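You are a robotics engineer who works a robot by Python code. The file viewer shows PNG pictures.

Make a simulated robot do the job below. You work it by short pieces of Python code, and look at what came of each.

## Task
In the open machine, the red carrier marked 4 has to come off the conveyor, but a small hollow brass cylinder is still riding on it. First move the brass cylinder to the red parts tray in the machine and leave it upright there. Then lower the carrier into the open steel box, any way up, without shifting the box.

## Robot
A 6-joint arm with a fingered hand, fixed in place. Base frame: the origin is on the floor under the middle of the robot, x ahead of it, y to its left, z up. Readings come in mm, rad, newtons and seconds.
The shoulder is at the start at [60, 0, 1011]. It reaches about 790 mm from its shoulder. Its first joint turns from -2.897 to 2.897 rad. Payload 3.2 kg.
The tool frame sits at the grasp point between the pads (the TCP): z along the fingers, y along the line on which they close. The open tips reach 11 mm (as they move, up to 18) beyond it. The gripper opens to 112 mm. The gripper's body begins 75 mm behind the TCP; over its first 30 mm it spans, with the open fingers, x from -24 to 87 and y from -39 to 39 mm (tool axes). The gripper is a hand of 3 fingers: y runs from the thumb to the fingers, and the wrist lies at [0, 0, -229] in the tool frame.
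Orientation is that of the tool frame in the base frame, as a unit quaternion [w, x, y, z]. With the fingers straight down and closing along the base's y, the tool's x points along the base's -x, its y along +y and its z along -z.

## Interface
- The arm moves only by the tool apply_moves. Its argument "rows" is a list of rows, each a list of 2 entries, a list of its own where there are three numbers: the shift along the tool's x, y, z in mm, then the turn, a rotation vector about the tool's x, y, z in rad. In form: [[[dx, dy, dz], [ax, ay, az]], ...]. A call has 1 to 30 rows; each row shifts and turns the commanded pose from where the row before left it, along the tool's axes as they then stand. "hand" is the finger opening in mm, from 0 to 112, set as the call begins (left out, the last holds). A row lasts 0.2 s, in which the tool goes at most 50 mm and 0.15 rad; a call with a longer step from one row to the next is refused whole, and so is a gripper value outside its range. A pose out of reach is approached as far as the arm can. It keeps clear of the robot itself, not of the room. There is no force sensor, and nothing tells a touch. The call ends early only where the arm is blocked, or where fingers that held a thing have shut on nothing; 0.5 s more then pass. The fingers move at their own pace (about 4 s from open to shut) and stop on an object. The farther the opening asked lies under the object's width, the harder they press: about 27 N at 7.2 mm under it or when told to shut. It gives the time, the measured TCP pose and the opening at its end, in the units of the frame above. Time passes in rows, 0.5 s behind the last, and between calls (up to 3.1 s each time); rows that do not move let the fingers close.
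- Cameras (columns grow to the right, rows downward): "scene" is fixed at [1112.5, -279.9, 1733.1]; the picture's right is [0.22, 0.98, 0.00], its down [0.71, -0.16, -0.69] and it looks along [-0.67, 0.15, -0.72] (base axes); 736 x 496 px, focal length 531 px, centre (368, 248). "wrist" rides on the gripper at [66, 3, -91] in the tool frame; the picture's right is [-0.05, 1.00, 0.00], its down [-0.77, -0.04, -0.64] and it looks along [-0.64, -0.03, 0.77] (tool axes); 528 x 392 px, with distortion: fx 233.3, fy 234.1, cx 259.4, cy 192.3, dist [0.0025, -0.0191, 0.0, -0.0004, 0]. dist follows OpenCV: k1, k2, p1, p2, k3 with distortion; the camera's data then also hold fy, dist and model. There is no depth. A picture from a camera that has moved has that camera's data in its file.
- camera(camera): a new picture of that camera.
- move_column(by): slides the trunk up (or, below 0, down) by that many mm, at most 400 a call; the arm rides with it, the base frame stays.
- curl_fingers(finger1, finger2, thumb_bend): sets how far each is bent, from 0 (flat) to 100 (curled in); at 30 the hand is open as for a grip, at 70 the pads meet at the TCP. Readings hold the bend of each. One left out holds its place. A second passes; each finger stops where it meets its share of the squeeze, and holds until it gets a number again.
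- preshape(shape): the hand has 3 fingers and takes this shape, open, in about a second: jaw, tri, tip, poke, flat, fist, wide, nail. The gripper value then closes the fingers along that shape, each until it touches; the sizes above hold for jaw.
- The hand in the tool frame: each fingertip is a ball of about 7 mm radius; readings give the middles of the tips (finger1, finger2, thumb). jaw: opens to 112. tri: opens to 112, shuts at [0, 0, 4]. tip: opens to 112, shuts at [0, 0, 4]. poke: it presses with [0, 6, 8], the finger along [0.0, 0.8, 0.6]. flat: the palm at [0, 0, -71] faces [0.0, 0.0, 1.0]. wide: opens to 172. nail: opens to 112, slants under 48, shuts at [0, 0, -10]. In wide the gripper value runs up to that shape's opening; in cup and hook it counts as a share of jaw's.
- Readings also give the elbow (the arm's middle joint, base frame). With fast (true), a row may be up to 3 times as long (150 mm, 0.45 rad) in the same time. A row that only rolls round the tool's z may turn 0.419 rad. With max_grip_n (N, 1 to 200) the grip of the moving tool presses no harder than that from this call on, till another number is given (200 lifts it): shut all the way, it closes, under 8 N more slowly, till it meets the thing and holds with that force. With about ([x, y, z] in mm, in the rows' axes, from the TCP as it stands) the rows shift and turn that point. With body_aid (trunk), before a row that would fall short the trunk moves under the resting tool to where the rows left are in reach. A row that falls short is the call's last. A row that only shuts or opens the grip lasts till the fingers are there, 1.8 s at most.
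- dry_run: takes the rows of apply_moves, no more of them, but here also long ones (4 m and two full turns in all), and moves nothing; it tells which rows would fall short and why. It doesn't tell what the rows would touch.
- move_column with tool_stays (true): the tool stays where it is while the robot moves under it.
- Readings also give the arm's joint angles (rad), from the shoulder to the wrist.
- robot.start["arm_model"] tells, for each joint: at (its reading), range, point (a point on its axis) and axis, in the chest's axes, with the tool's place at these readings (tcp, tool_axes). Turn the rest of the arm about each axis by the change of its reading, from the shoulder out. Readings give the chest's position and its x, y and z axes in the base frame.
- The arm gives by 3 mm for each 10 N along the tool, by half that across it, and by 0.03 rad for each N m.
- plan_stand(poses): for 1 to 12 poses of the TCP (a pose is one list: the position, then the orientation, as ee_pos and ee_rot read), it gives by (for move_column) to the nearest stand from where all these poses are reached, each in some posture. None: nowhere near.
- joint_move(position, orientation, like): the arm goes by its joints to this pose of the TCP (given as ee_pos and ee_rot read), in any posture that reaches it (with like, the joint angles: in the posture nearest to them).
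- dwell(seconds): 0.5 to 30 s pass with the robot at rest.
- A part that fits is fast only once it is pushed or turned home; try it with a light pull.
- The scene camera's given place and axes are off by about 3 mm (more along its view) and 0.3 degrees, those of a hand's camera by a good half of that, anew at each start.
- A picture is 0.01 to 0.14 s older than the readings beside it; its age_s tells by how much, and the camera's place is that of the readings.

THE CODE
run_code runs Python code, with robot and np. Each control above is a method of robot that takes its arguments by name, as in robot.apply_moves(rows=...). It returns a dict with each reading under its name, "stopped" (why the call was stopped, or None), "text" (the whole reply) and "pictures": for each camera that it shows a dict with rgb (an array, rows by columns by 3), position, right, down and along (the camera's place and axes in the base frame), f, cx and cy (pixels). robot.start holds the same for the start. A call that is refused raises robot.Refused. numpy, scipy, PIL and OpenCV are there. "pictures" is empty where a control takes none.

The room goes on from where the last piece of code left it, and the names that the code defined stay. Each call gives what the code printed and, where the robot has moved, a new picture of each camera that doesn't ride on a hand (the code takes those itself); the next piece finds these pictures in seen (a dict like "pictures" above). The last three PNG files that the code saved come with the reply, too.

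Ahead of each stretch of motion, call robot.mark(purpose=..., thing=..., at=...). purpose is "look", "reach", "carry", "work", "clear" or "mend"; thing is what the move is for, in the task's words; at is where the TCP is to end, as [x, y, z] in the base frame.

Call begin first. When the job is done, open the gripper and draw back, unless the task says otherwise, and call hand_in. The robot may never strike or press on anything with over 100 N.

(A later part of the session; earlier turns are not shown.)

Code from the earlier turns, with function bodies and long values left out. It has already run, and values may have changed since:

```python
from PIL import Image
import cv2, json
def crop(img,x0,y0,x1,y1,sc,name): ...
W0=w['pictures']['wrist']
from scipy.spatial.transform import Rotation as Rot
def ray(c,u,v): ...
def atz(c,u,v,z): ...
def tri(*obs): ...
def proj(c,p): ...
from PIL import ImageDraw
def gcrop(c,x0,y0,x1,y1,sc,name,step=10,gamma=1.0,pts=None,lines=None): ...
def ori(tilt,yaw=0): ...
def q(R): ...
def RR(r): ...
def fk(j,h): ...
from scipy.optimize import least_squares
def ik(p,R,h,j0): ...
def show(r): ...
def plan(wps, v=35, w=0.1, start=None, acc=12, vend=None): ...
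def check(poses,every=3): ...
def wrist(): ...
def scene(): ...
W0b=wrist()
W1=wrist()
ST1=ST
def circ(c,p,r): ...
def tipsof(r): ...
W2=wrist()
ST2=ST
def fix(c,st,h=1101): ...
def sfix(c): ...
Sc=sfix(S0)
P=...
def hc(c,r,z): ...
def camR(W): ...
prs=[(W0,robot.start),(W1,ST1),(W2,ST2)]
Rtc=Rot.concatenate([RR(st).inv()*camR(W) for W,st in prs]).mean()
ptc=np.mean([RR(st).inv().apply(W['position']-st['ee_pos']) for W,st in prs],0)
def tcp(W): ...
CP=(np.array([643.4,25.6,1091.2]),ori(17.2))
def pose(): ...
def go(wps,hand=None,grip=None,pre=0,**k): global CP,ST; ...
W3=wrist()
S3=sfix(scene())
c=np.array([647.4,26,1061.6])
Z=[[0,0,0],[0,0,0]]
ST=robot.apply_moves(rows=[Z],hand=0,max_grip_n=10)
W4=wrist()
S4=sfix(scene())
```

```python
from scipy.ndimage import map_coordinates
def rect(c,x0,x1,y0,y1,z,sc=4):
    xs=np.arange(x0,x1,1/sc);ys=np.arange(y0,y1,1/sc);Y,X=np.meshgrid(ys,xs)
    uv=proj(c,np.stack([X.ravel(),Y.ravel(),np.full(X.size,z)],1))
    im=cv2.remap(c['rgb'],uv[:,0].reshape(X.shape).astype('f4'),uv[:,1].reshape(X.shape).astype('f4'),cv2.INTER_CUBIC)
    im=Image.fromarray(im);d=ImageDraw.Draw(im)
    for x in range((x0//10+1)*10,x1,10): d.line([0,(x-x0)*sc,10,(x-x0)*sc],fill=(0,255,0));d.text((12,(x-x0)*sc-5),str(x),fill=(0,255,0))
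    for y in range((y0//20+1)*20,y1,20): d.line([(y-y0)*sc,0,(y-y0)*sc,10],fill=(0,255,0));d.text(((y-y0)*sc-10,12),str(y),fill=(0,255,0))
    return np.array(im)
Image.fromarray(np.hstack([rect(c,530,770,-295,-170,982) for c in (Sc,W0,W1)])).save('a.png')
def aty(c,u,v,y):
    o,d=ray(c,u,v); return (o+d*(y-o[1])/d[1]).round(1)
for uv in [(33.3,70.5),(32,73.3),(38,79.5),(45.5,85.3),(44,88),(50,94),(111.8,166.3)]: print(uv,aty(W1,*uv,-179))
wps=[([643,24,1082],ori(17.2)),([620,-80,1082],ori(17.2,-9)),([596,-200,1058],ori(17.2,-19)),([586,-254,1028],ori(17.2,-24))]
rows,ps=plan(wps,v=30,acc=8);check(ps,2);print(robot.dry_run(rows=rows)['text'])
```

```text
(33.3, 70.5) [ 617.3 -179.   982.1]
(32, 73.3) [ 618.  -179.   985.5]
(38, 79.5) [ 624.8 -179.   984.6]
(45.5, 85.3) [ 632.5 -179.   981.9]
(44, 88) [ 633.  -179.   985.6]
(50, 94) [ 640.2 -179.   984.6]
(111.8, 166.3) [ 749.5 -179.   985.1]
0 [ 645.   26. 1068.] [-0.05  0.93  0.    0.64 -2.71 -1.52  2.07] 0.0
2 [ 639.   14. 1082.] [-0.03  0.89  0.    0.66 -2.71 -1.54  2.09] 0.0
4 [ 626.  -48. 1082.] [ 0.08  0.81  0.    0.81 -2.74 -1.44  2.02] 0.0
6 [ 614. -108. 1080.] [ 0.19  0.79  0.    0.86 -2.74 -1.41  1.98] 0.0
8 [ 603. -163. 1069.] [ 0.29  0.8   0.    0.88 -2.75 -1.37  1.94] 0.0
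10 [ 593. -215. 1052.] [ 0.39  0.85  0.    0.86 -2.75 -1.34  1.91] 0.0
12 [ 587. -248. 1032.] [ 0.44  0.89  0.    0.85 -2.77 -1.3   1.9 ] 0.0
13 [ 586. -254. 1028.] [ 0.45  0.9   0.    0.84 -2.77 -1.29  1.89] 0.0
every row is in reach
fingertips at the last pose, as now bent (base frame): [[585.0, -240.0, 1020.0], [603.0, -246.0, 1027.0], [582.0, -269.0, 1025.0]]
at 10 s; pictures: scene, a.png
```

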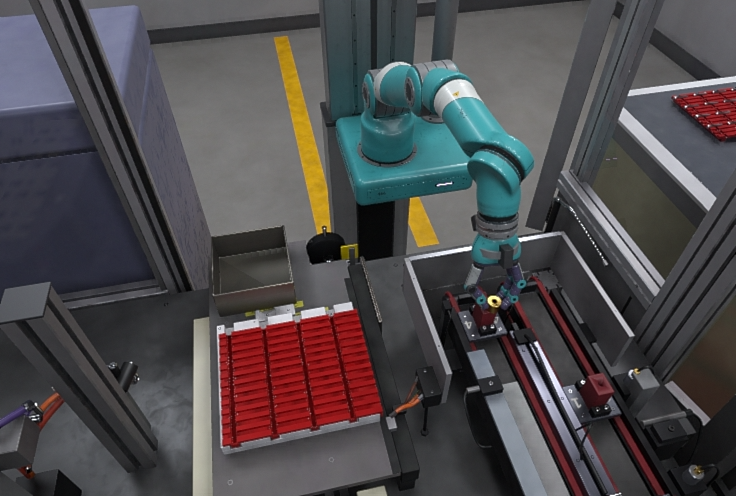

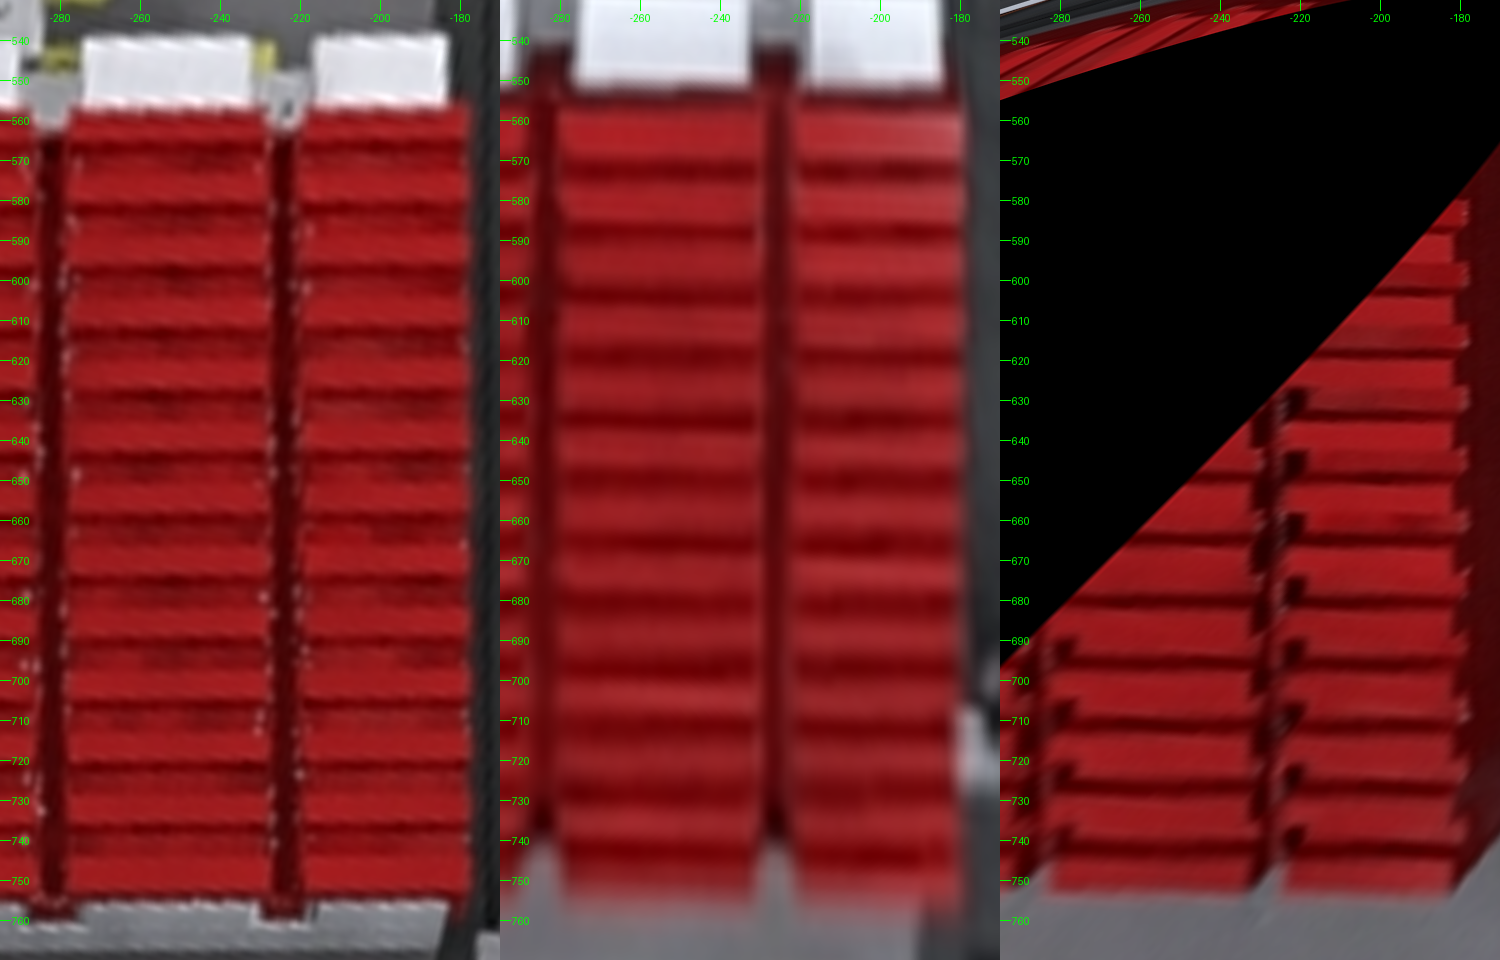

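```python
robot.mark(purpose='carry',thing='brass cylinder',at=[598,-253,1020])
wps=[([643,24,1082],ori(17.2)),([625,-80,1082],ori(17.2,-8)),([606,-205,1054],ori(17.2,-18)),([598,-253,1020],ori(17.2,-22))]
rows,ps=plan(wps,v=30,acc=8);t=robot.dry_run(rows=rows)['text'];print(t)
assert 'every row' in t
go(wps,v=30,acc=8)
W5=wrist();S5=sfix(scene());ST5=ST
print(tcp(W5)[0])
gcrop(W5,160,70,360,240,5,'a.png',gamma=.8)
gcrop(S5,285,280,360,360,12,'b.png',gamma=.8)
gcrop(W5,0,0,528,392,2,'c.png',step=50,gamma=.8)
```

```text
every row is in reach
fingertips at the last pose, as now bent (base frame): [[597.0, -239.0, 1012.0], [615.0, -244.0, 1019.0], [595.0, -268.0, 1017.0]]
{'stopped': None, 'time': 13.1, 'ee_pos': [599.5, -254.1, 1019.9], 'gripper_width': 14.8, 'bend': [66.0, 65.0, 65.0], 'fingertips': [[9.7, 13.6, 4.4], [-9.8, 14.1, 3.2], [-0.4, -14.0, 2.5]], 'joint angles': [0.449, 0.988, 0.0, 0.696, -2.735, -1.37, 1.89], 'chest position': [0.1, -0.1, 1101.6]}
x [-0.887  0.359 -0.291] y [ 0.375  0.927 -0.002] z [ 0.269 -0.111 -0.957]
reading - aim [ 1.5 -1.1 -0.1] [ 0.     0.006 -0.001]
[ 598.47485504 -254.55096314 1020.69383752]
at 13 s; pictures: scene, a.png, b.png, c.png
```

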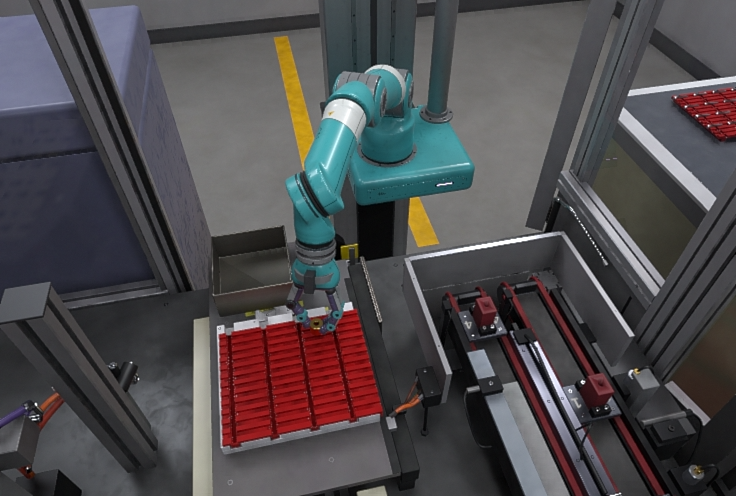

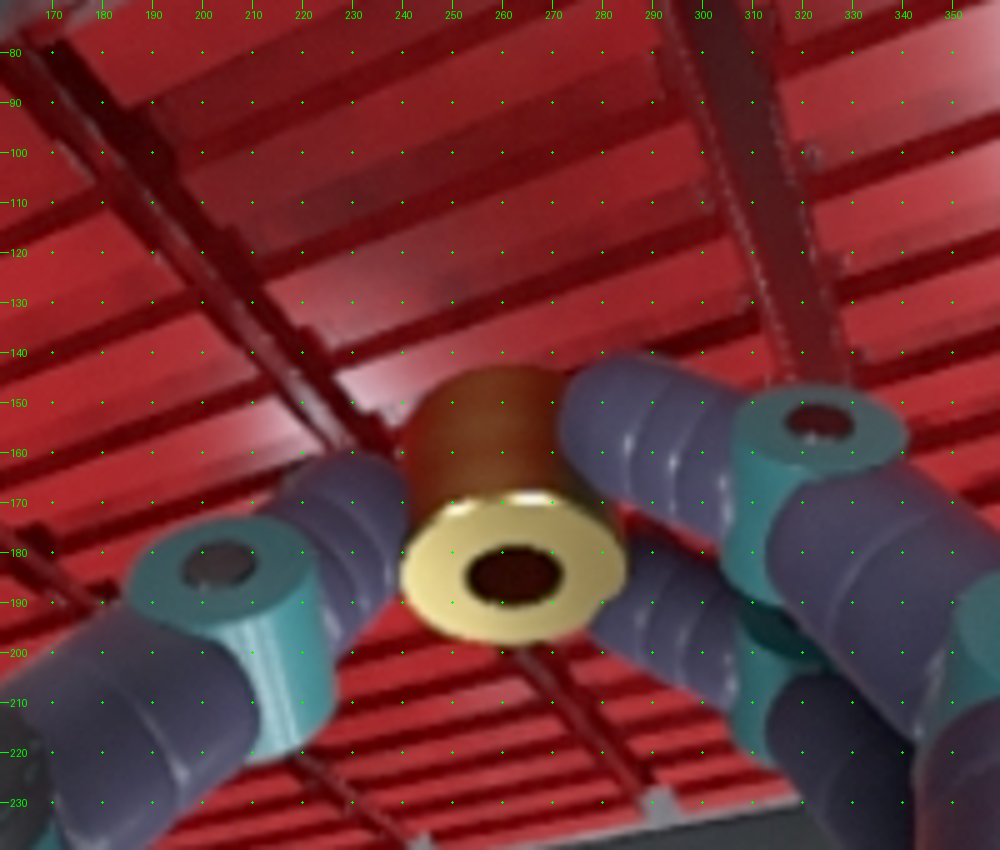

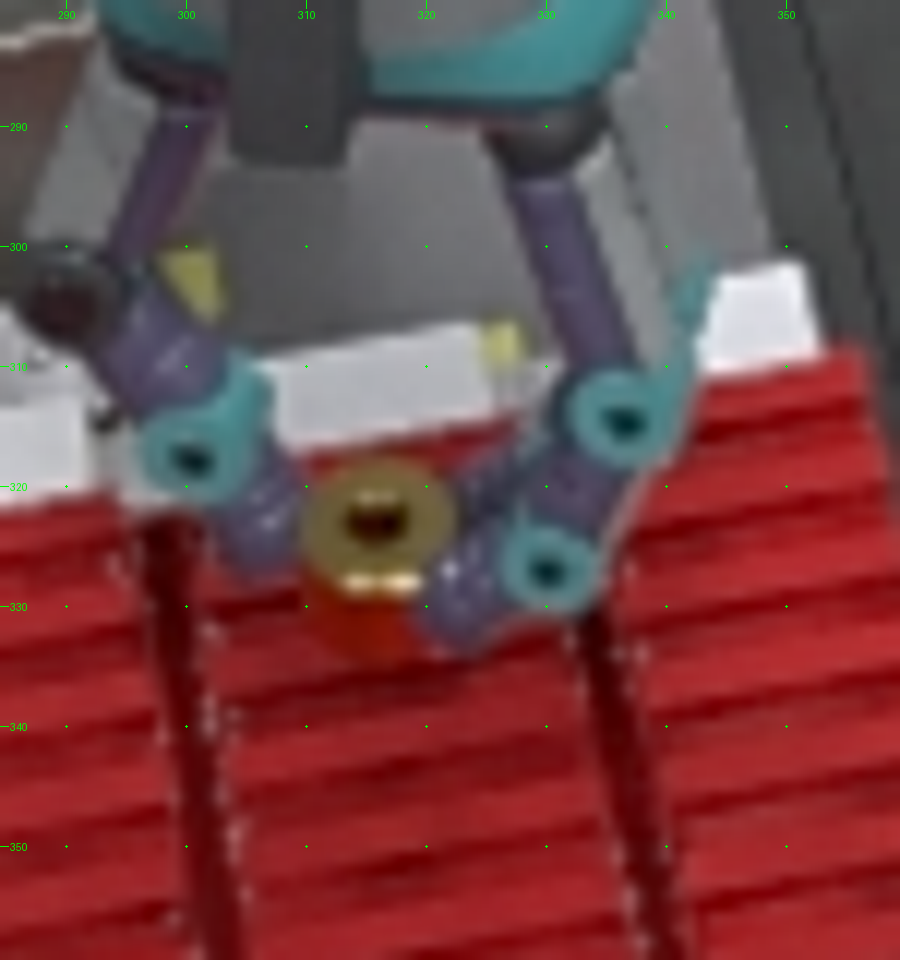

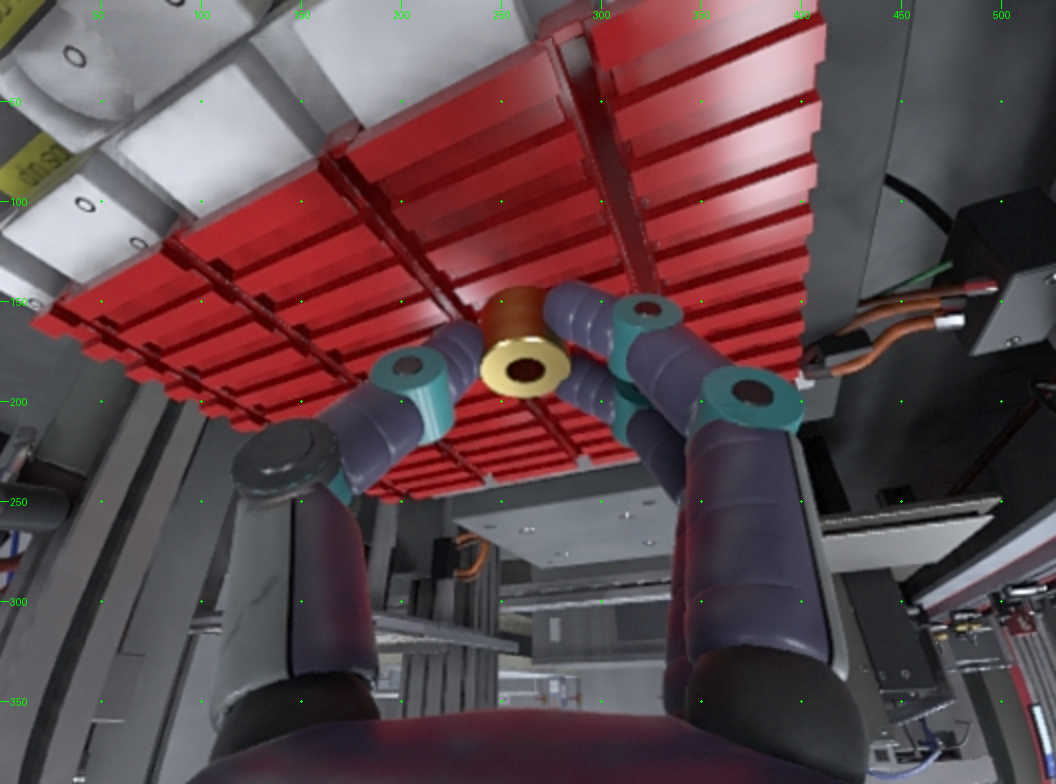

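```python
def topedge(W,cu,cv_,a=22.5,b=14.5):
    g=W['rgb'].astype(float); f=g[...,1]*1.0+ (g[...,1]-g[...,2])*0.5
    pts=[]
    for t in np.linspace(0,2*np.pi,72,endpoint=False):
        s=np.linspace(.78,1.25,60);u=cu+a*s*np.cos(t);v=cv_+b*s*np.sin(t)
        pr=map_coordinates(f,[v,u],order=3);i=np.argmin(np.gradient(pr));pts.append((u[i],v[i]))
    return np.array(pts)
def fitc(W,pts,c0,r=10.8):
    rs=[ray(W,*p) for p in pts]
    def f(x):
        n=np.array([x[3],x[4],1]);n/=np.linalg.norm(n)
        return [np.linalg.norm(o+d*((x[:3]-o)@n)/(d@n)-x[:3])-r for o,d in rs]
    s=least_squares(f,np.r_[c0,0,0],loss='soft_l1',f_scale=.15);return s.x[:3].round(1),np.degrees(s.x[3:]).round(1),np.std(s.fun).round(2)
print(fitc(W3,topedge(W3,258.7,182.7,b=13.8),[647,26,1062]))
print(fitc(W4,topedge(W4,262.5,183,b=14),[647,26,1062]))
print(fitc(W5,topedge(W5,262,183.3,b=15.2),[600,-253,1023]))
print('tri',tri((S5,315.8,323),(W5,262.3,184.3)),tri((S4,493.9,300.7),(W4,262.5,184.2)))
Image.fromarray(np.hstack([rect(c,540,670,-300,-170,983,sc=5) for c in (Sc,W5)])).save('a.png')
gcrop(W5,340,0,440,130,8,'b.png',gamma=.8)
gcrop(W5,5,90,125,200,8,'c.png',gamma=.8)
print('corner -x-y',tri((Sc,218.5,334),(W5,15,161)),tri((W0,173,217),(W5,15,161)))
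print('corner +x-y',tri((Sc,222.5,444.5),(W5,193,251.5)))
print('corner +x+y',tri((Sc,382,411),(W5,398,191)),tri((W1,111.8,166.3),(W5,398,191)))
```

```text
(array([ 649.6,   25.1, 1061.6]), array([-4.5, -0.1]), np.float64(0.65))
(array([ 658.3,   26.6, 1055.2]), array([-60617.6,  -2789.6]), np.float64(1.17))
(array([ 601.1, -254.5, 1022.9]), array([-5.8,  3.9]), np.float64(0.27))
tri (array([ 600.9, -253.7, 1023. ]), [0.5, 0.5]) (array([ 648.1,   27.6, 1062.8]), [0.5, 0.5])
corner -x-y (array([ 555.8, -416.8,  981.6]), [2.1, 2.1]) (array([ 554.4, -419.1,  981.6]), [0.5, 0.5])
corner +x-y (array([ 751.7, -417.2,  982.7]), [2.8, 2.8])
corner +x+y (array([ 744. , -174.1,  964.2]), [1.8, 1.8]) (array([ 744.1, -176.2,  976.2]), [10.8, 10.8])
at 13 s; pictures: a.png, b.png, c.png
```

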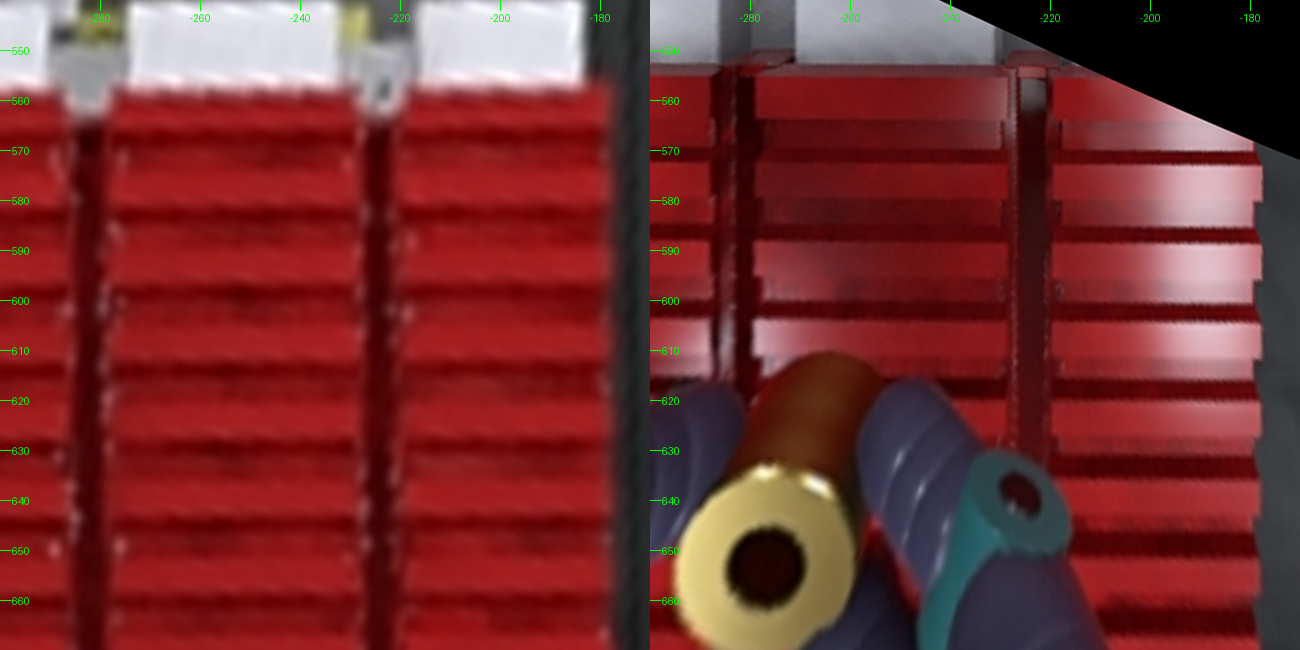

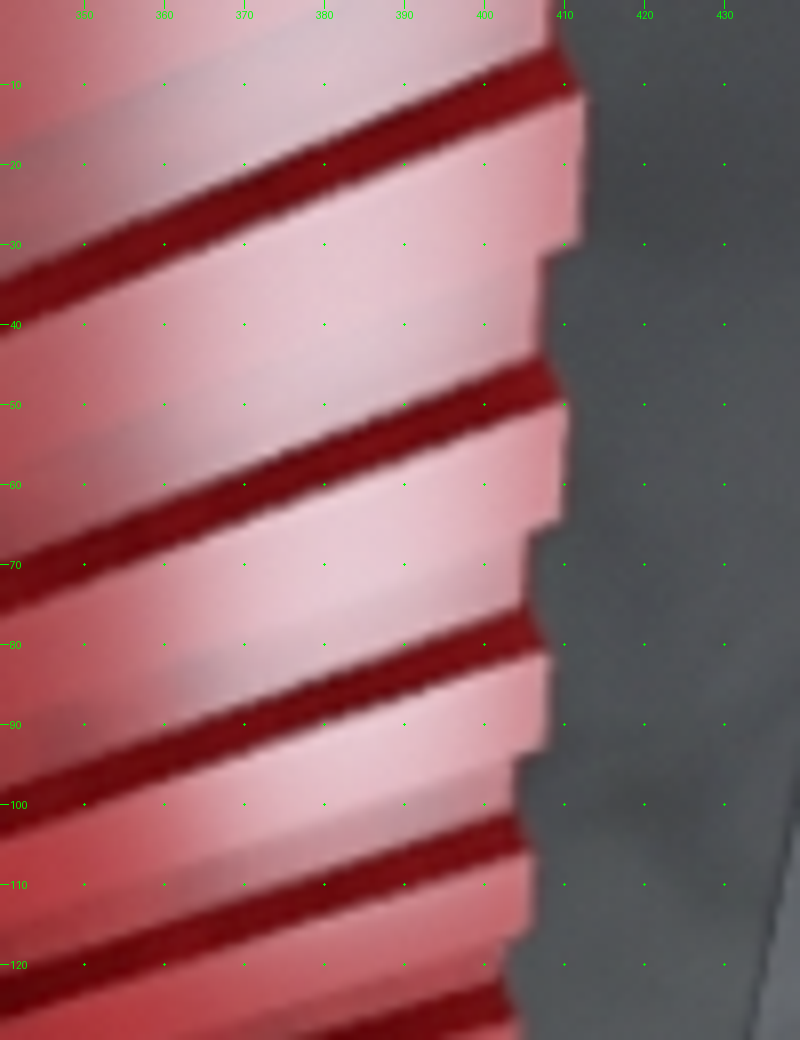

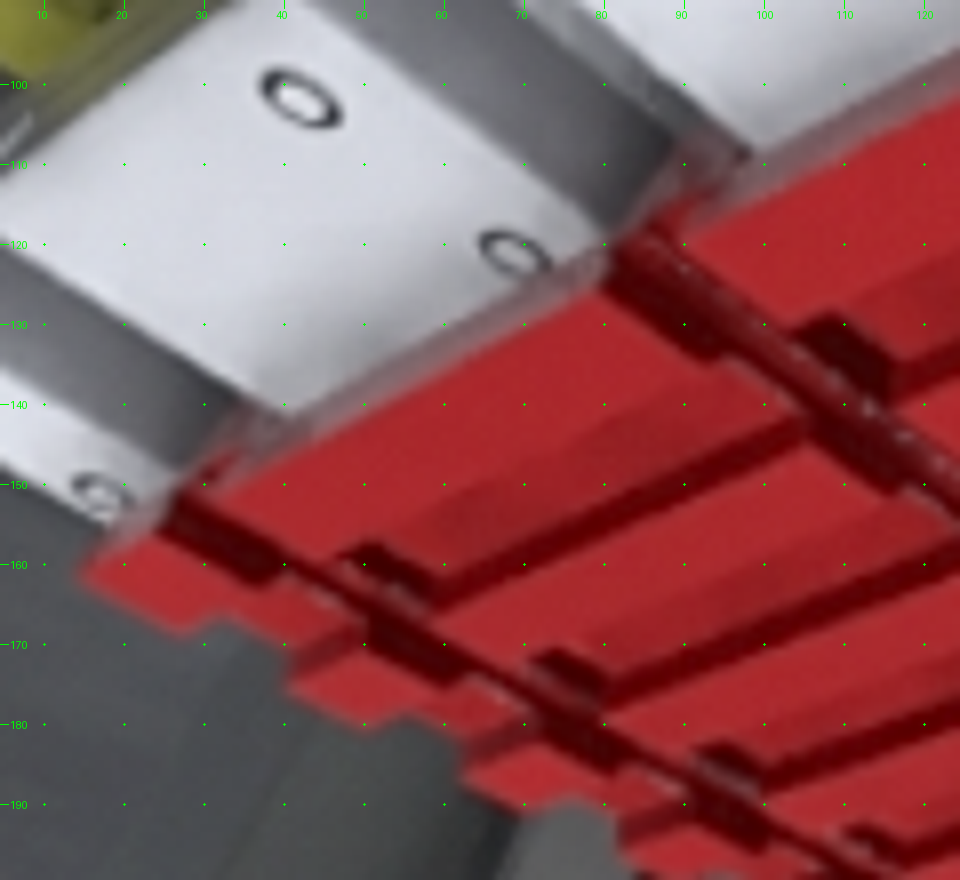

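```python
robot.mark(purpose='carry',thing='brass cylinder',at=[581.8,-253,997])
wps=[([583,-253,1005],ori(13.7,-22)),([581.8,-253,997],ori(13.4,-22))]
rows,ps=plan(wps,v=8,w=.04,acc=5,vend=2.5);t=robot.dry_run(rows=rows)['text'];print(t);check(ps)
assert 'every row' in t
go(wps,v=8,w=.04,acc=5,vend=2.5)
W6=wrist();S6=sfix(scene());ST6=ST
print(tcp(W6)[0])
print(fitc(W6,topedge(W6,262,183.3,b=15.2),[585,-253,1000]))
gcrop(W6,160,70,360,240,5,'a.png',gamma=.8)
gcrop(S6,280,280,355,360,12,'b.png',gamma=.8)
Image.fromarray(np.hstack([rect(c,540,670,-300,-170,982,sc=5) for c in (W5,W6)])).save('c.png')
```

```text
every row is in reach
fingertips at the last pose, as now bent (base frame): [[580.0, -239.0, 991.0], [598.0, -245.0, 996.0], [579.0, -267.0, 994.0]]
0 [ 594. -253. 1018.] [ 0.45  0.96  0.    0.76 -2.74 -1.34  1.87] 0.0
3 [ 583. -253. 1003.] [ 0.46  0.97  0.    0.78 -2.74 -1.36  1.88] 0.0
5 [ 582. -253.  997.] [ 0.46  0.98  0.    0.8  -2.75 -1.34  1.87] 0.0
{'stopped': None, 'time': 14.4, 'ee_pos': [582.9, -253.1, 998.3], 'gripper_width': 15.0, 'bend': [66.0, 65.0, 65.0], 'fingertips': [[9.7, 12.3, 4.9], [-9.8, 14.1, 3.2], [-0.4, -14.0, 2.5]], 'joint angles': [0.461, 0.983, 0.0, 0.78, -2.737, -1.349, 1.866], 'chest position': [-0.2, 0.1, 1101.6]}
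x [-0.901  0.366 -0.236] y [0.375 0.927 0.005] z [ 0.22  -0.083 -0.972]
reading - aim [ 1.1 -0.1  1.3] [ 0.004 -0.006 -0.   ]
[ 582.21494827 -255.16500324  997.84227979]
(array([ 585.1, -255.4, 1000.4]), array([-2.6,  1.5]), np.float64(0.26))
at 14 s; pictures: scene, a.png, b.png, c.png
```

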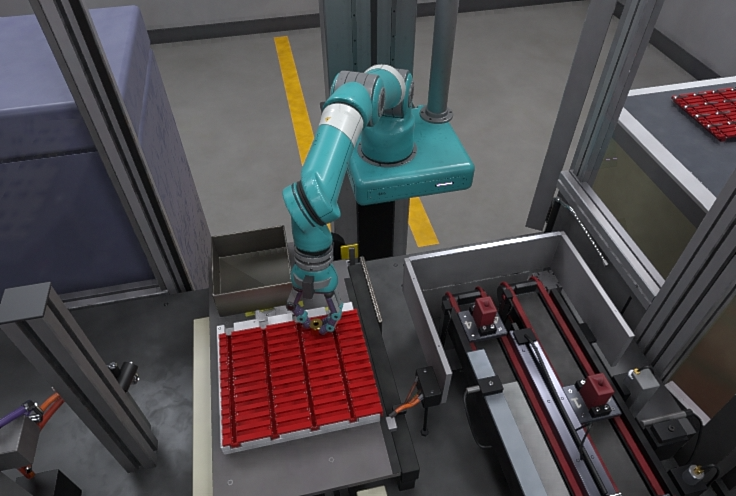

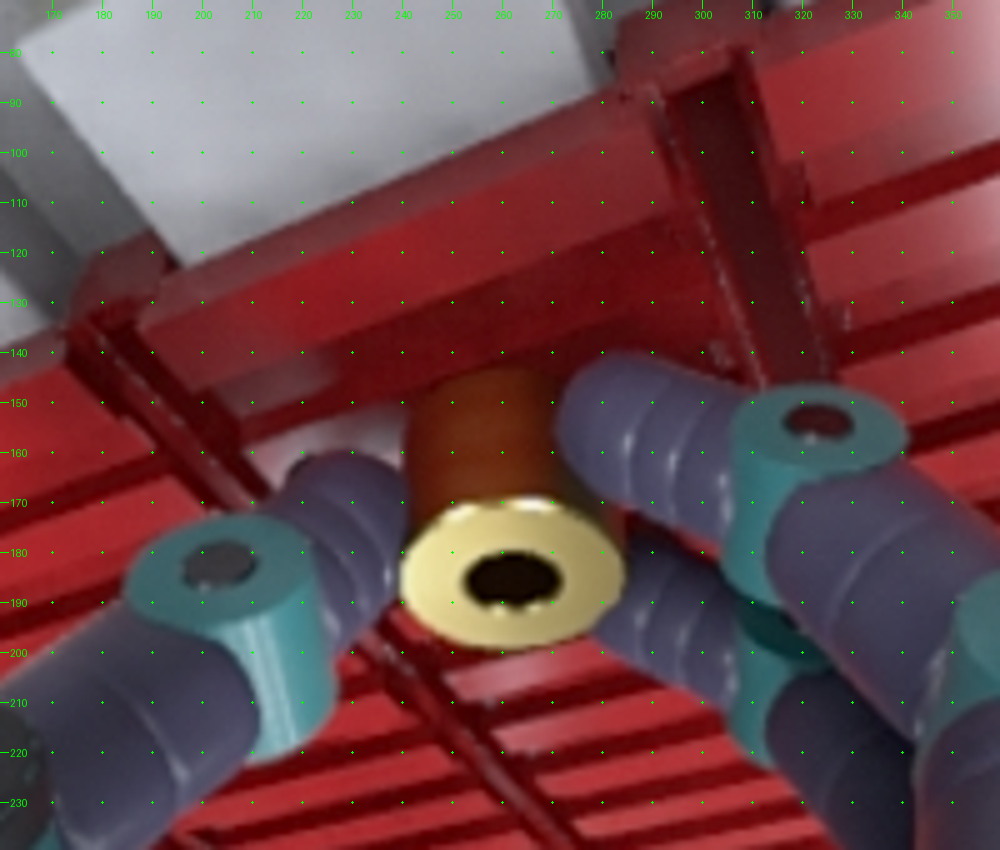

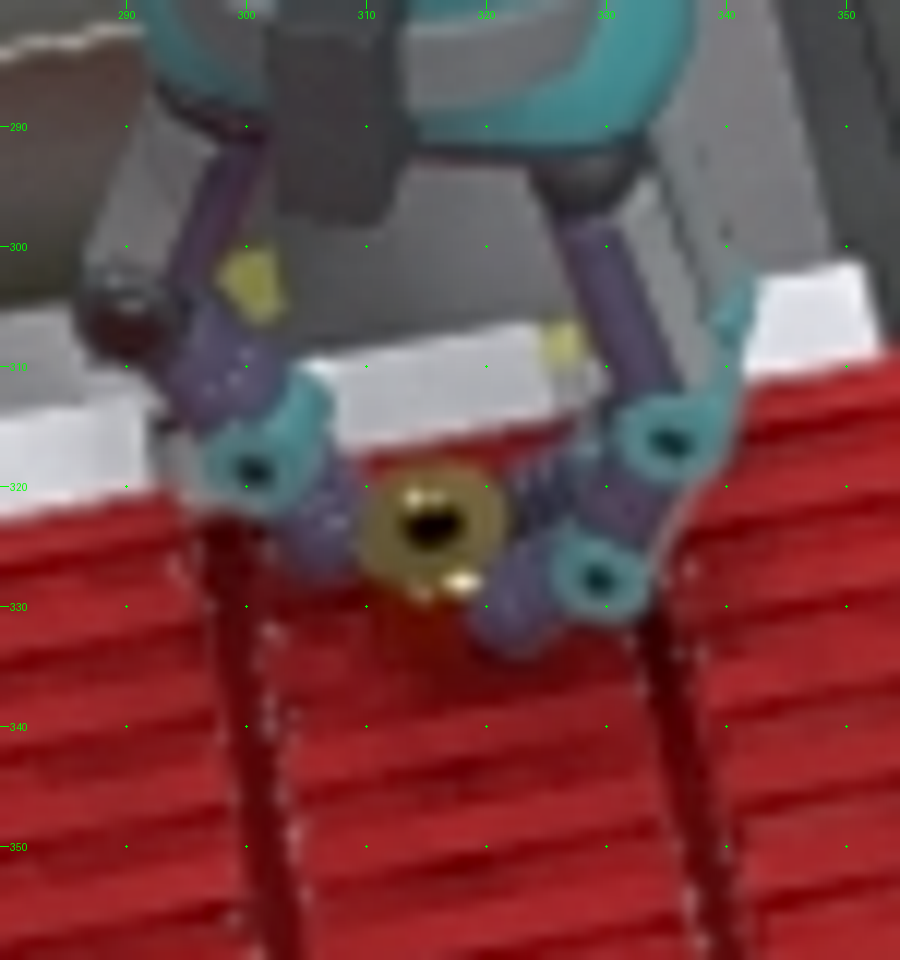

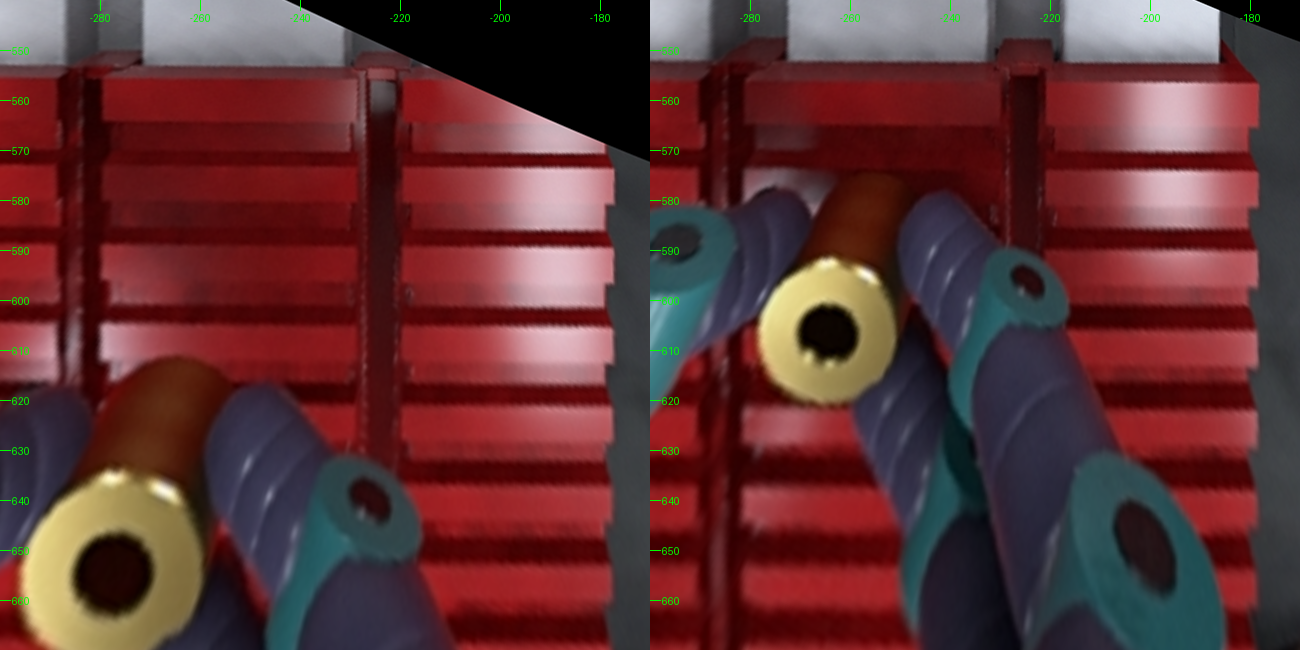

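```python
robot.mark(purpose='clear',thing='brass cylinder',at=[581.8,-253,997])
ST=robot.apply_moves(rows=[Z],hand=42);show(ST)
W7=wrist();S7=sfix(scene())
print(fitc(W7,topedge(W7,262,184,b=14.8),[585,-253,1000]))
gcrop(W7,160,70,360,240,5,'a.png',gamma=.8)
gcrop(S7,450,280,520,350,14,'b.png',gamma=.7)
gcrop(W3,150,10,370,170,5,'c.png',gamma=.6)
wps=[([578,-251,1025],ori(15,-22)),([594,-160,1076],ori(17.2,-13)),([618,-50,1086],ori(17.2,-3)),([634,21.5,1074],ori(17.2,0))]
rows,ps=plan(wps,v=35,acc=10);print(robot.dry_run(rows=rows)['text']);check(ps,1)
```

```text
{'stopped': None, 'time': 15.8, 'ee_pos': [582.9, -253.7, 996.2], 'gripper_width': 43.3, 'bend': [53.0, 55.0, 55.0], 'fingertips': [[10.1, 29.8, 3.7], [-10.1, 26.7, 3.6], [0.7, -29.1, 4.3]], 'joint angles': [0.461, 0.984, 0.0, 0.782, -2.738, -1.346, 1.866], 'chest position': [0.0, 0.0, 1101.6]}
x [-0.902  0.364 -0.232] y [0.373 0.928 0.004] z [ 0.217 -0.082 -0.973]
(array([ 583.7, -253.9, 1001.5]), array([-1.9,  1. ]), np.float64(0.26))
every row is in reach
fingertips at the last pose, as now bent (base frame): [[626.0, 50.0, 1067.0], [645.0, 47.0, 1073.0], [636.0, -9.0, 1070.0]]
0 [ 580. -253. 1008.] [ 0.46  0.95  0.    0.81 -2.74 -1.34  1.87] 0.0
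1 [ 578. -251. 1026.] [ 0.46  0.9   0.    0.84 -2.74 -1.34  1.87] 0.0
2 [ 580. -237. 1045.] [ 0.44  0.86  0.    0.85 -2.72 -1.37  1.85] 0.0
3 [ 586. -204. 1063.] [ 0.38  0.8   0.    0.9  -2.73 -1.37  1.86] 0.0
4 [ 593. -167. 1075.] [ 0.31  0.76  0.    0.94 -2.74 -1.35  1.87] 0.0
5 [ 599. -135. 1080.] [ 0.25  0.74  0.    0.95 -2.74 -1.35  1.88] 0.0
6 [ 606. -102. 1084.] [ 0.19  0.74  0.    0.94 -2.73 -1.37  1.9 ] 0.0
7 [ 614.  -68. 1086.] [ 0.13  0.75  0.    0.91 -2.73 -1.4   1.92] 0.0
8 [ 621.  -35. 1085.] [ 0.06  0.78  0.    0.86 -2.73 -1.42  1.95] 0.0
9 [ 628.   -7. 1081.] [ 0.01  0.81  0.    0.82 -2.73 -1.43  1.99] 0.0
10 [ 632.   12. 1076.] [-0.02  0.83  0.    0.79 -2.74 -1.44  2.02] 0.0
11 [ 634.   22. 1074.] [-0.04  0.85  0.    0.77 -2.74 -1.45  2.03] 0.0
at 16 s; pictures: scene, a.png, b.png, c.png
```

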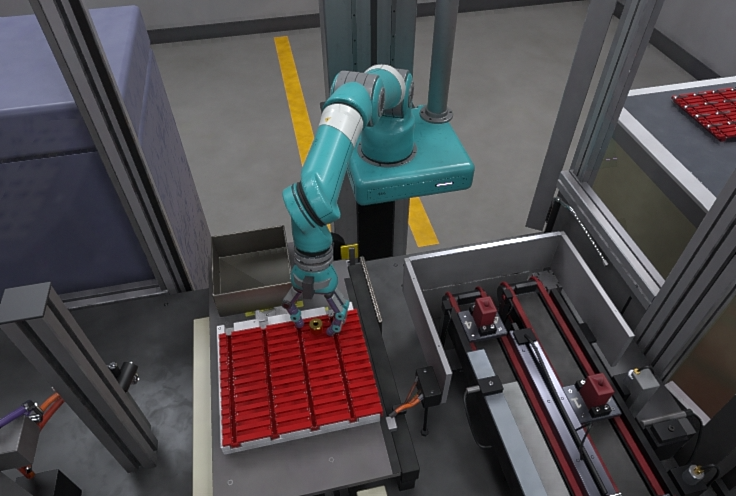

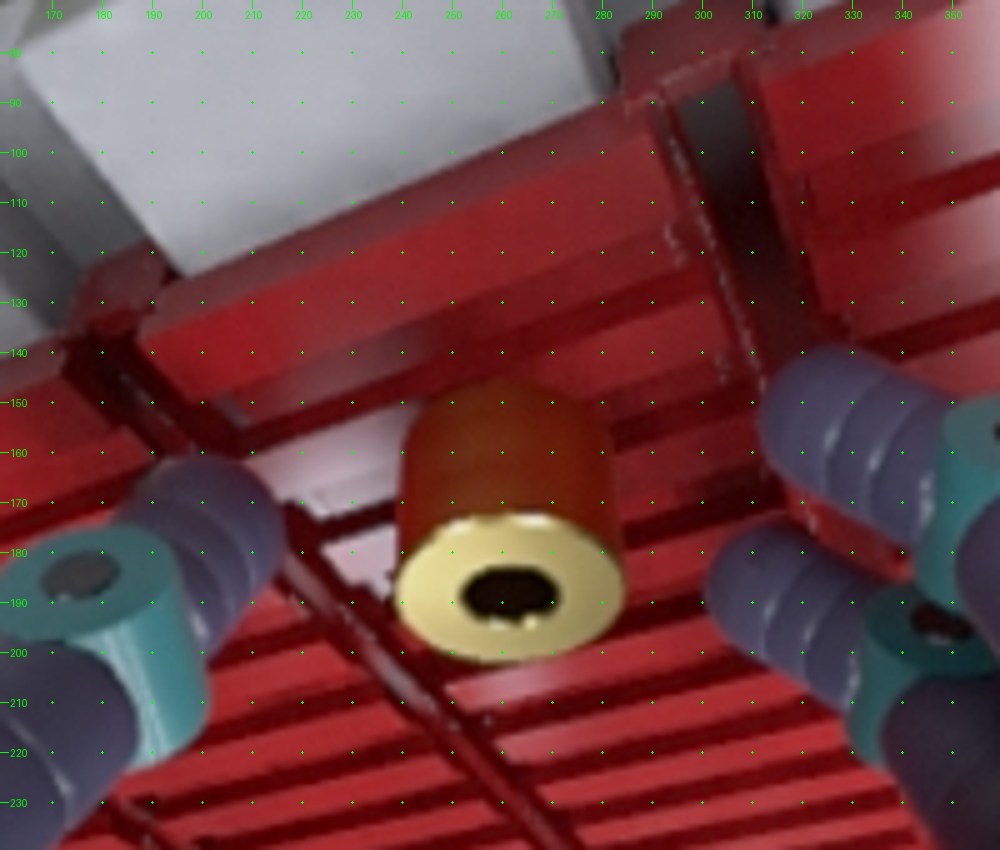

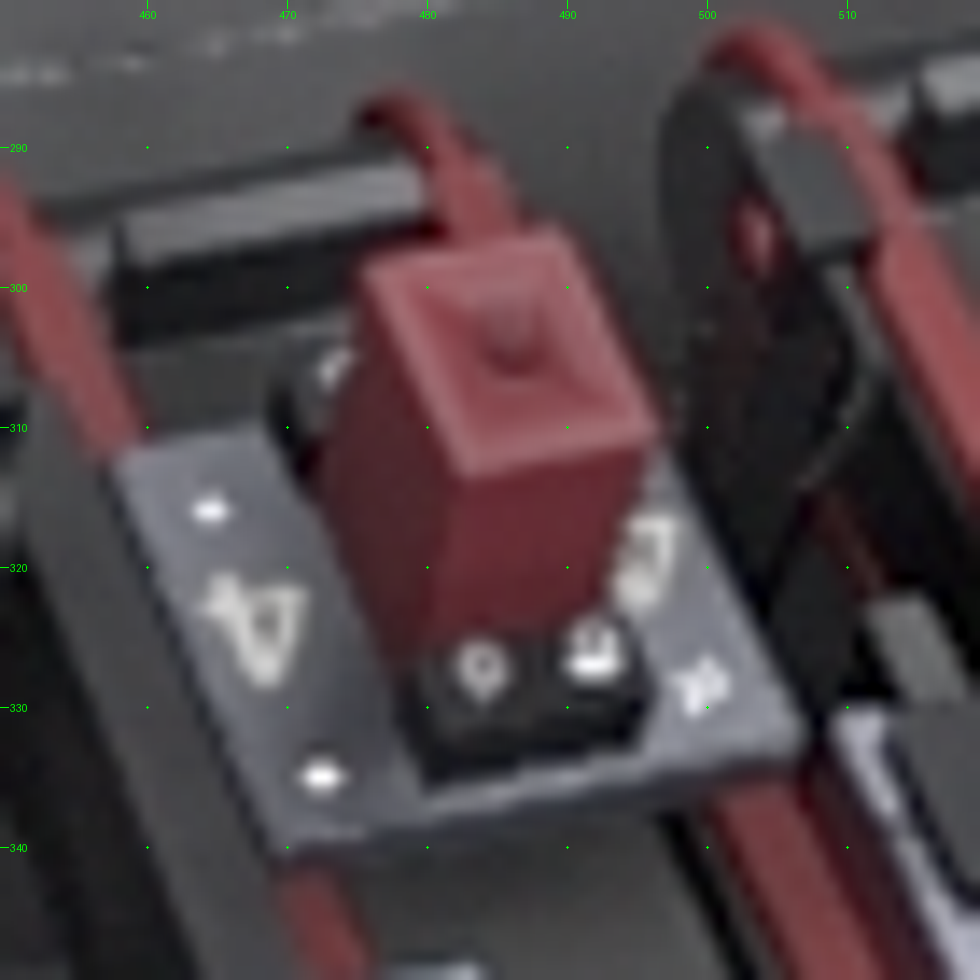

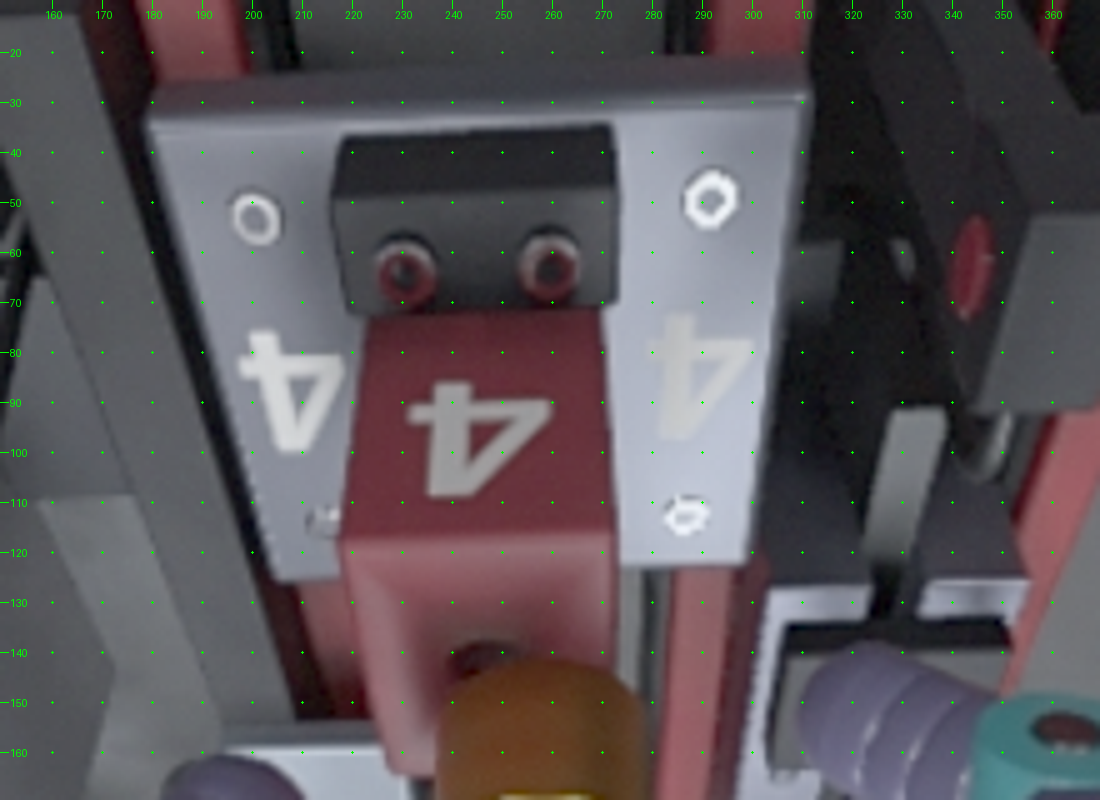

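```python
gcrop(W2,280,0,400,150,7,'a.png',gamma=.55)
gcrop(S7,490,275,545,350,13,'b.png',gamma=.55)
print('red dot',tri((Sc,503.6,296.5),(W2,330,35.5),(W3,343.5,63)))
print('blk',tri((Sc,475.3,298.3),(W2,224.7,80.7),(W3,217.7,117)),tri((Sc,489.5,295.7),(W2,270.2,78.5),(W3,272.5,115)),tri((Sc,482.5,313.3),(W2,230.7,128),(W3,227.5,164.5)))
print('sensor top',tri((Sc,506.5,298.3),(W3,348,92)))
print('plate',tri((Sc,457.5,312),(W2,190.5,14.5),(W3,179,33.5)))
def atx(c,u,v,x):
    o,d=ray(c,u,v); return (o+d*(x-o[0])/d[0]).round(1)
print(atx(W3,245,31.5,609.5),atx(W3,245,23,609.5))
print('box',[tri((Sc,*a),(W0,*b))[0] for a,b in [((211,236.5),(116.5,112.5)),((283,225),(233,107.5)),((292,281.5),(242.5,201.5)),((212.7,294.7),(156,204))]])
print('floor',atx(Sc,218.7,257,349.5),atx(W0,168,181.5,493),'outer foot',atx(Sc,219.5,316,495))
```

```text
red dot (array([ 613.8,   66.6, 1020.3]), [0.5, 0.7, 0.9])
blk (array([ 622.9,    9.2, 1042.9]), [0.2, 0.9, 0.9]) (array([ 623. ,   33.4, 1043.1]), [0.7, 0.7, 1.0]) (array([ 654.4,    8.6, 1043.5]), [1.1, 0.9, 0.8])
sensor top (array([ 623.7,   67.8, 1028.1]), [1.0, 1.0])
plate (array([609.3, -11.8, 994.3]), [1.4, 0.8, 1.3])
[609.5  20.6 995.9] [609.5  20.4 985.9]
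box [array([ 347.7, -419.7, 1009.6]), array([ 347.7, -280.4, 1010.8]), array([ 494.9, -281.5, 1011. ]), array([ 494.3, -419.2, 1010.9])]
floor [ 349.5 -415.9  951.9] [ 493.  -418.7  953.5] outer foot [ 495.  -418.7  949.3]
at 16 s; pictures: a.png, b.png
```

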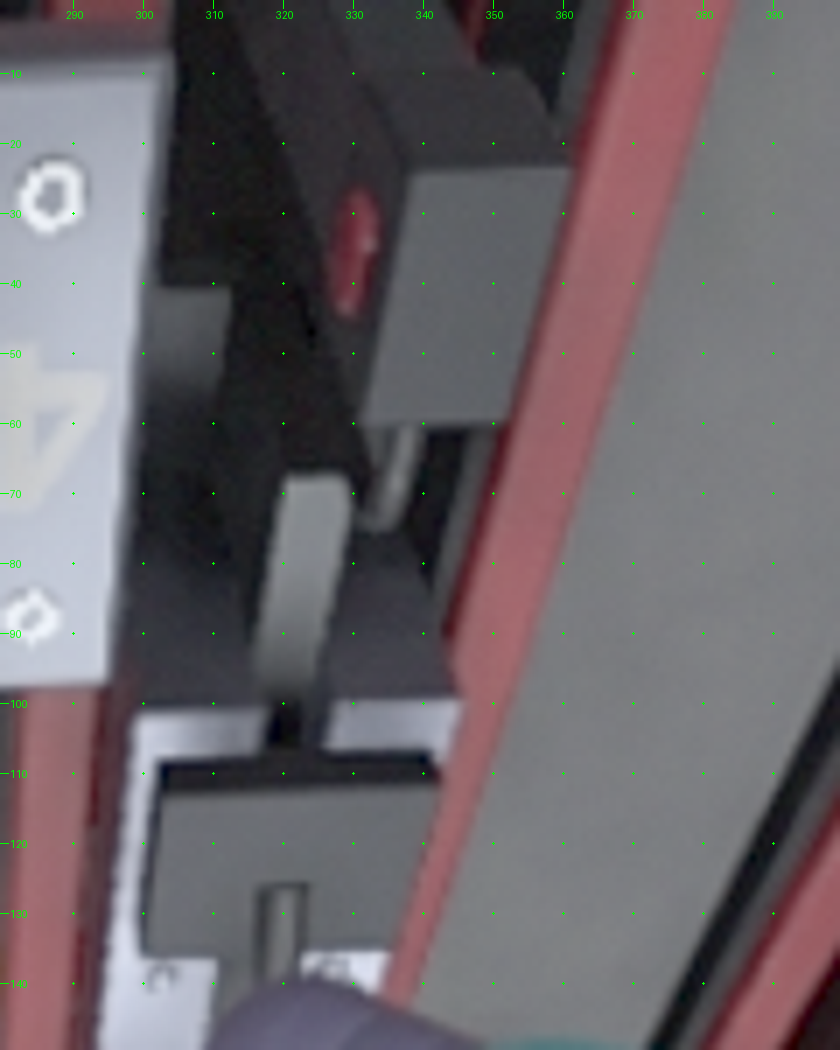

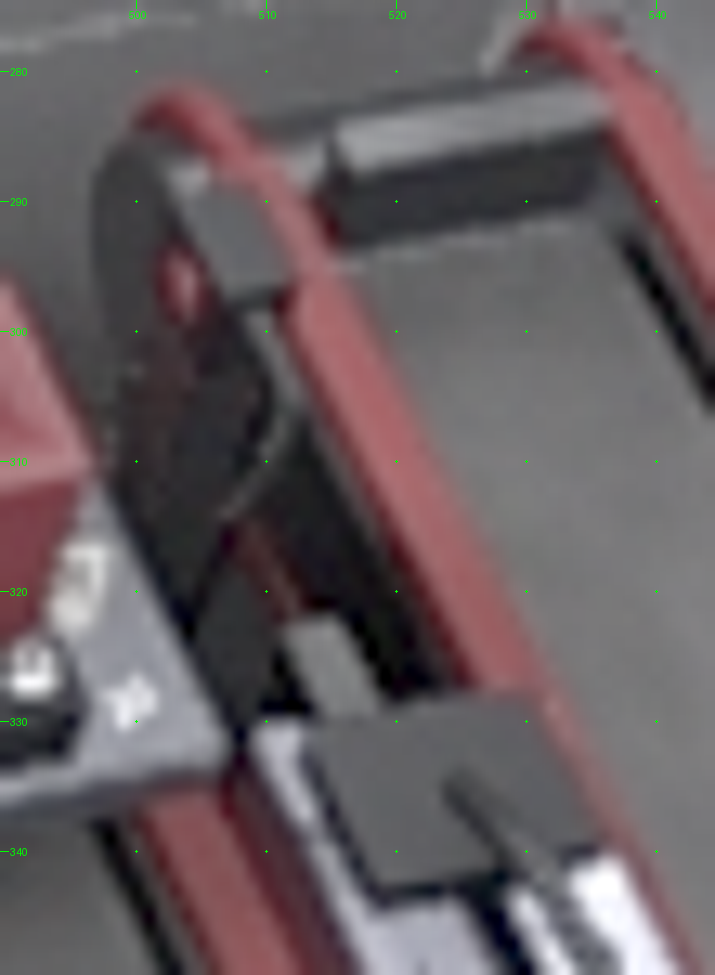

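```python
wps=[([578,-251,1025],ori(15,-22)),([594,-160,1078],ori(17.2,-13)),([618,-50,1090],ori(17.2,-3)),([632,16,1084],ori(17.2)),([636,22.3,1066],ori(17.2)),([636.7,22.3,1035.8],ori(17.2))]
rows,ps=plan(wps,v=35,acc=10,vend=3.5);t=robot.dry_run(rows=rows)['text'];print(t,len(rows))
assert 'every row' in t
robot.mark(purpose='reach',thing='red carrier marked 4',at=[637.5,21.4,1036])
go(wps,v=35,acc=10,vend=3.5)
W8=wrist();S8=sfix(scene());print(tcp(W8)[0])
gcrop(W8,150,30,400,240,4,'a.png',gamma=.7)
gcrop(S8,450,270,535,350,11,'b.png',gamma=.7)
gcrop(S8,290,300,345,350,16,'c.png',gamma=.8)
```

```text
every row is in reach
fingertips at the last pose, as now bent (base frame): [[629.0, 51.0, 1029.0], [648.0, 48.0, 1035.0], [639.0, -8.0, 1032.0]] 17
{'stopped': None, 'time': 19.7, 'ee_pos': [637.2, 22.2, 1035.5], 'gripper_width': 42.6, 'bend': [55.0, 55.0, 55.0], 'fingertips': [[10.3, 28.0, 4.4], [-10.1, 26.7, 3.6], [0.7, -29.1, 4.3]], 'joint angles': [-0.04, 0.862, 0.0, 0.887, -2.793, -1.286, 1.97], 'chest position': [0.0, 0.1, 1101.6]}
x [-0.956 -0.002 -0.295] y [-0.002  1.     0.002] z [ 0.295  0.002 -0.956]
reading - aim [ 0.5 -0.1 -0.3] [0.002 0.001 0.002]
[ 636.76816759   22.45582057 1036.68802807]
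at 20 s; pictures: scene, a.png, b.png, c.png
```

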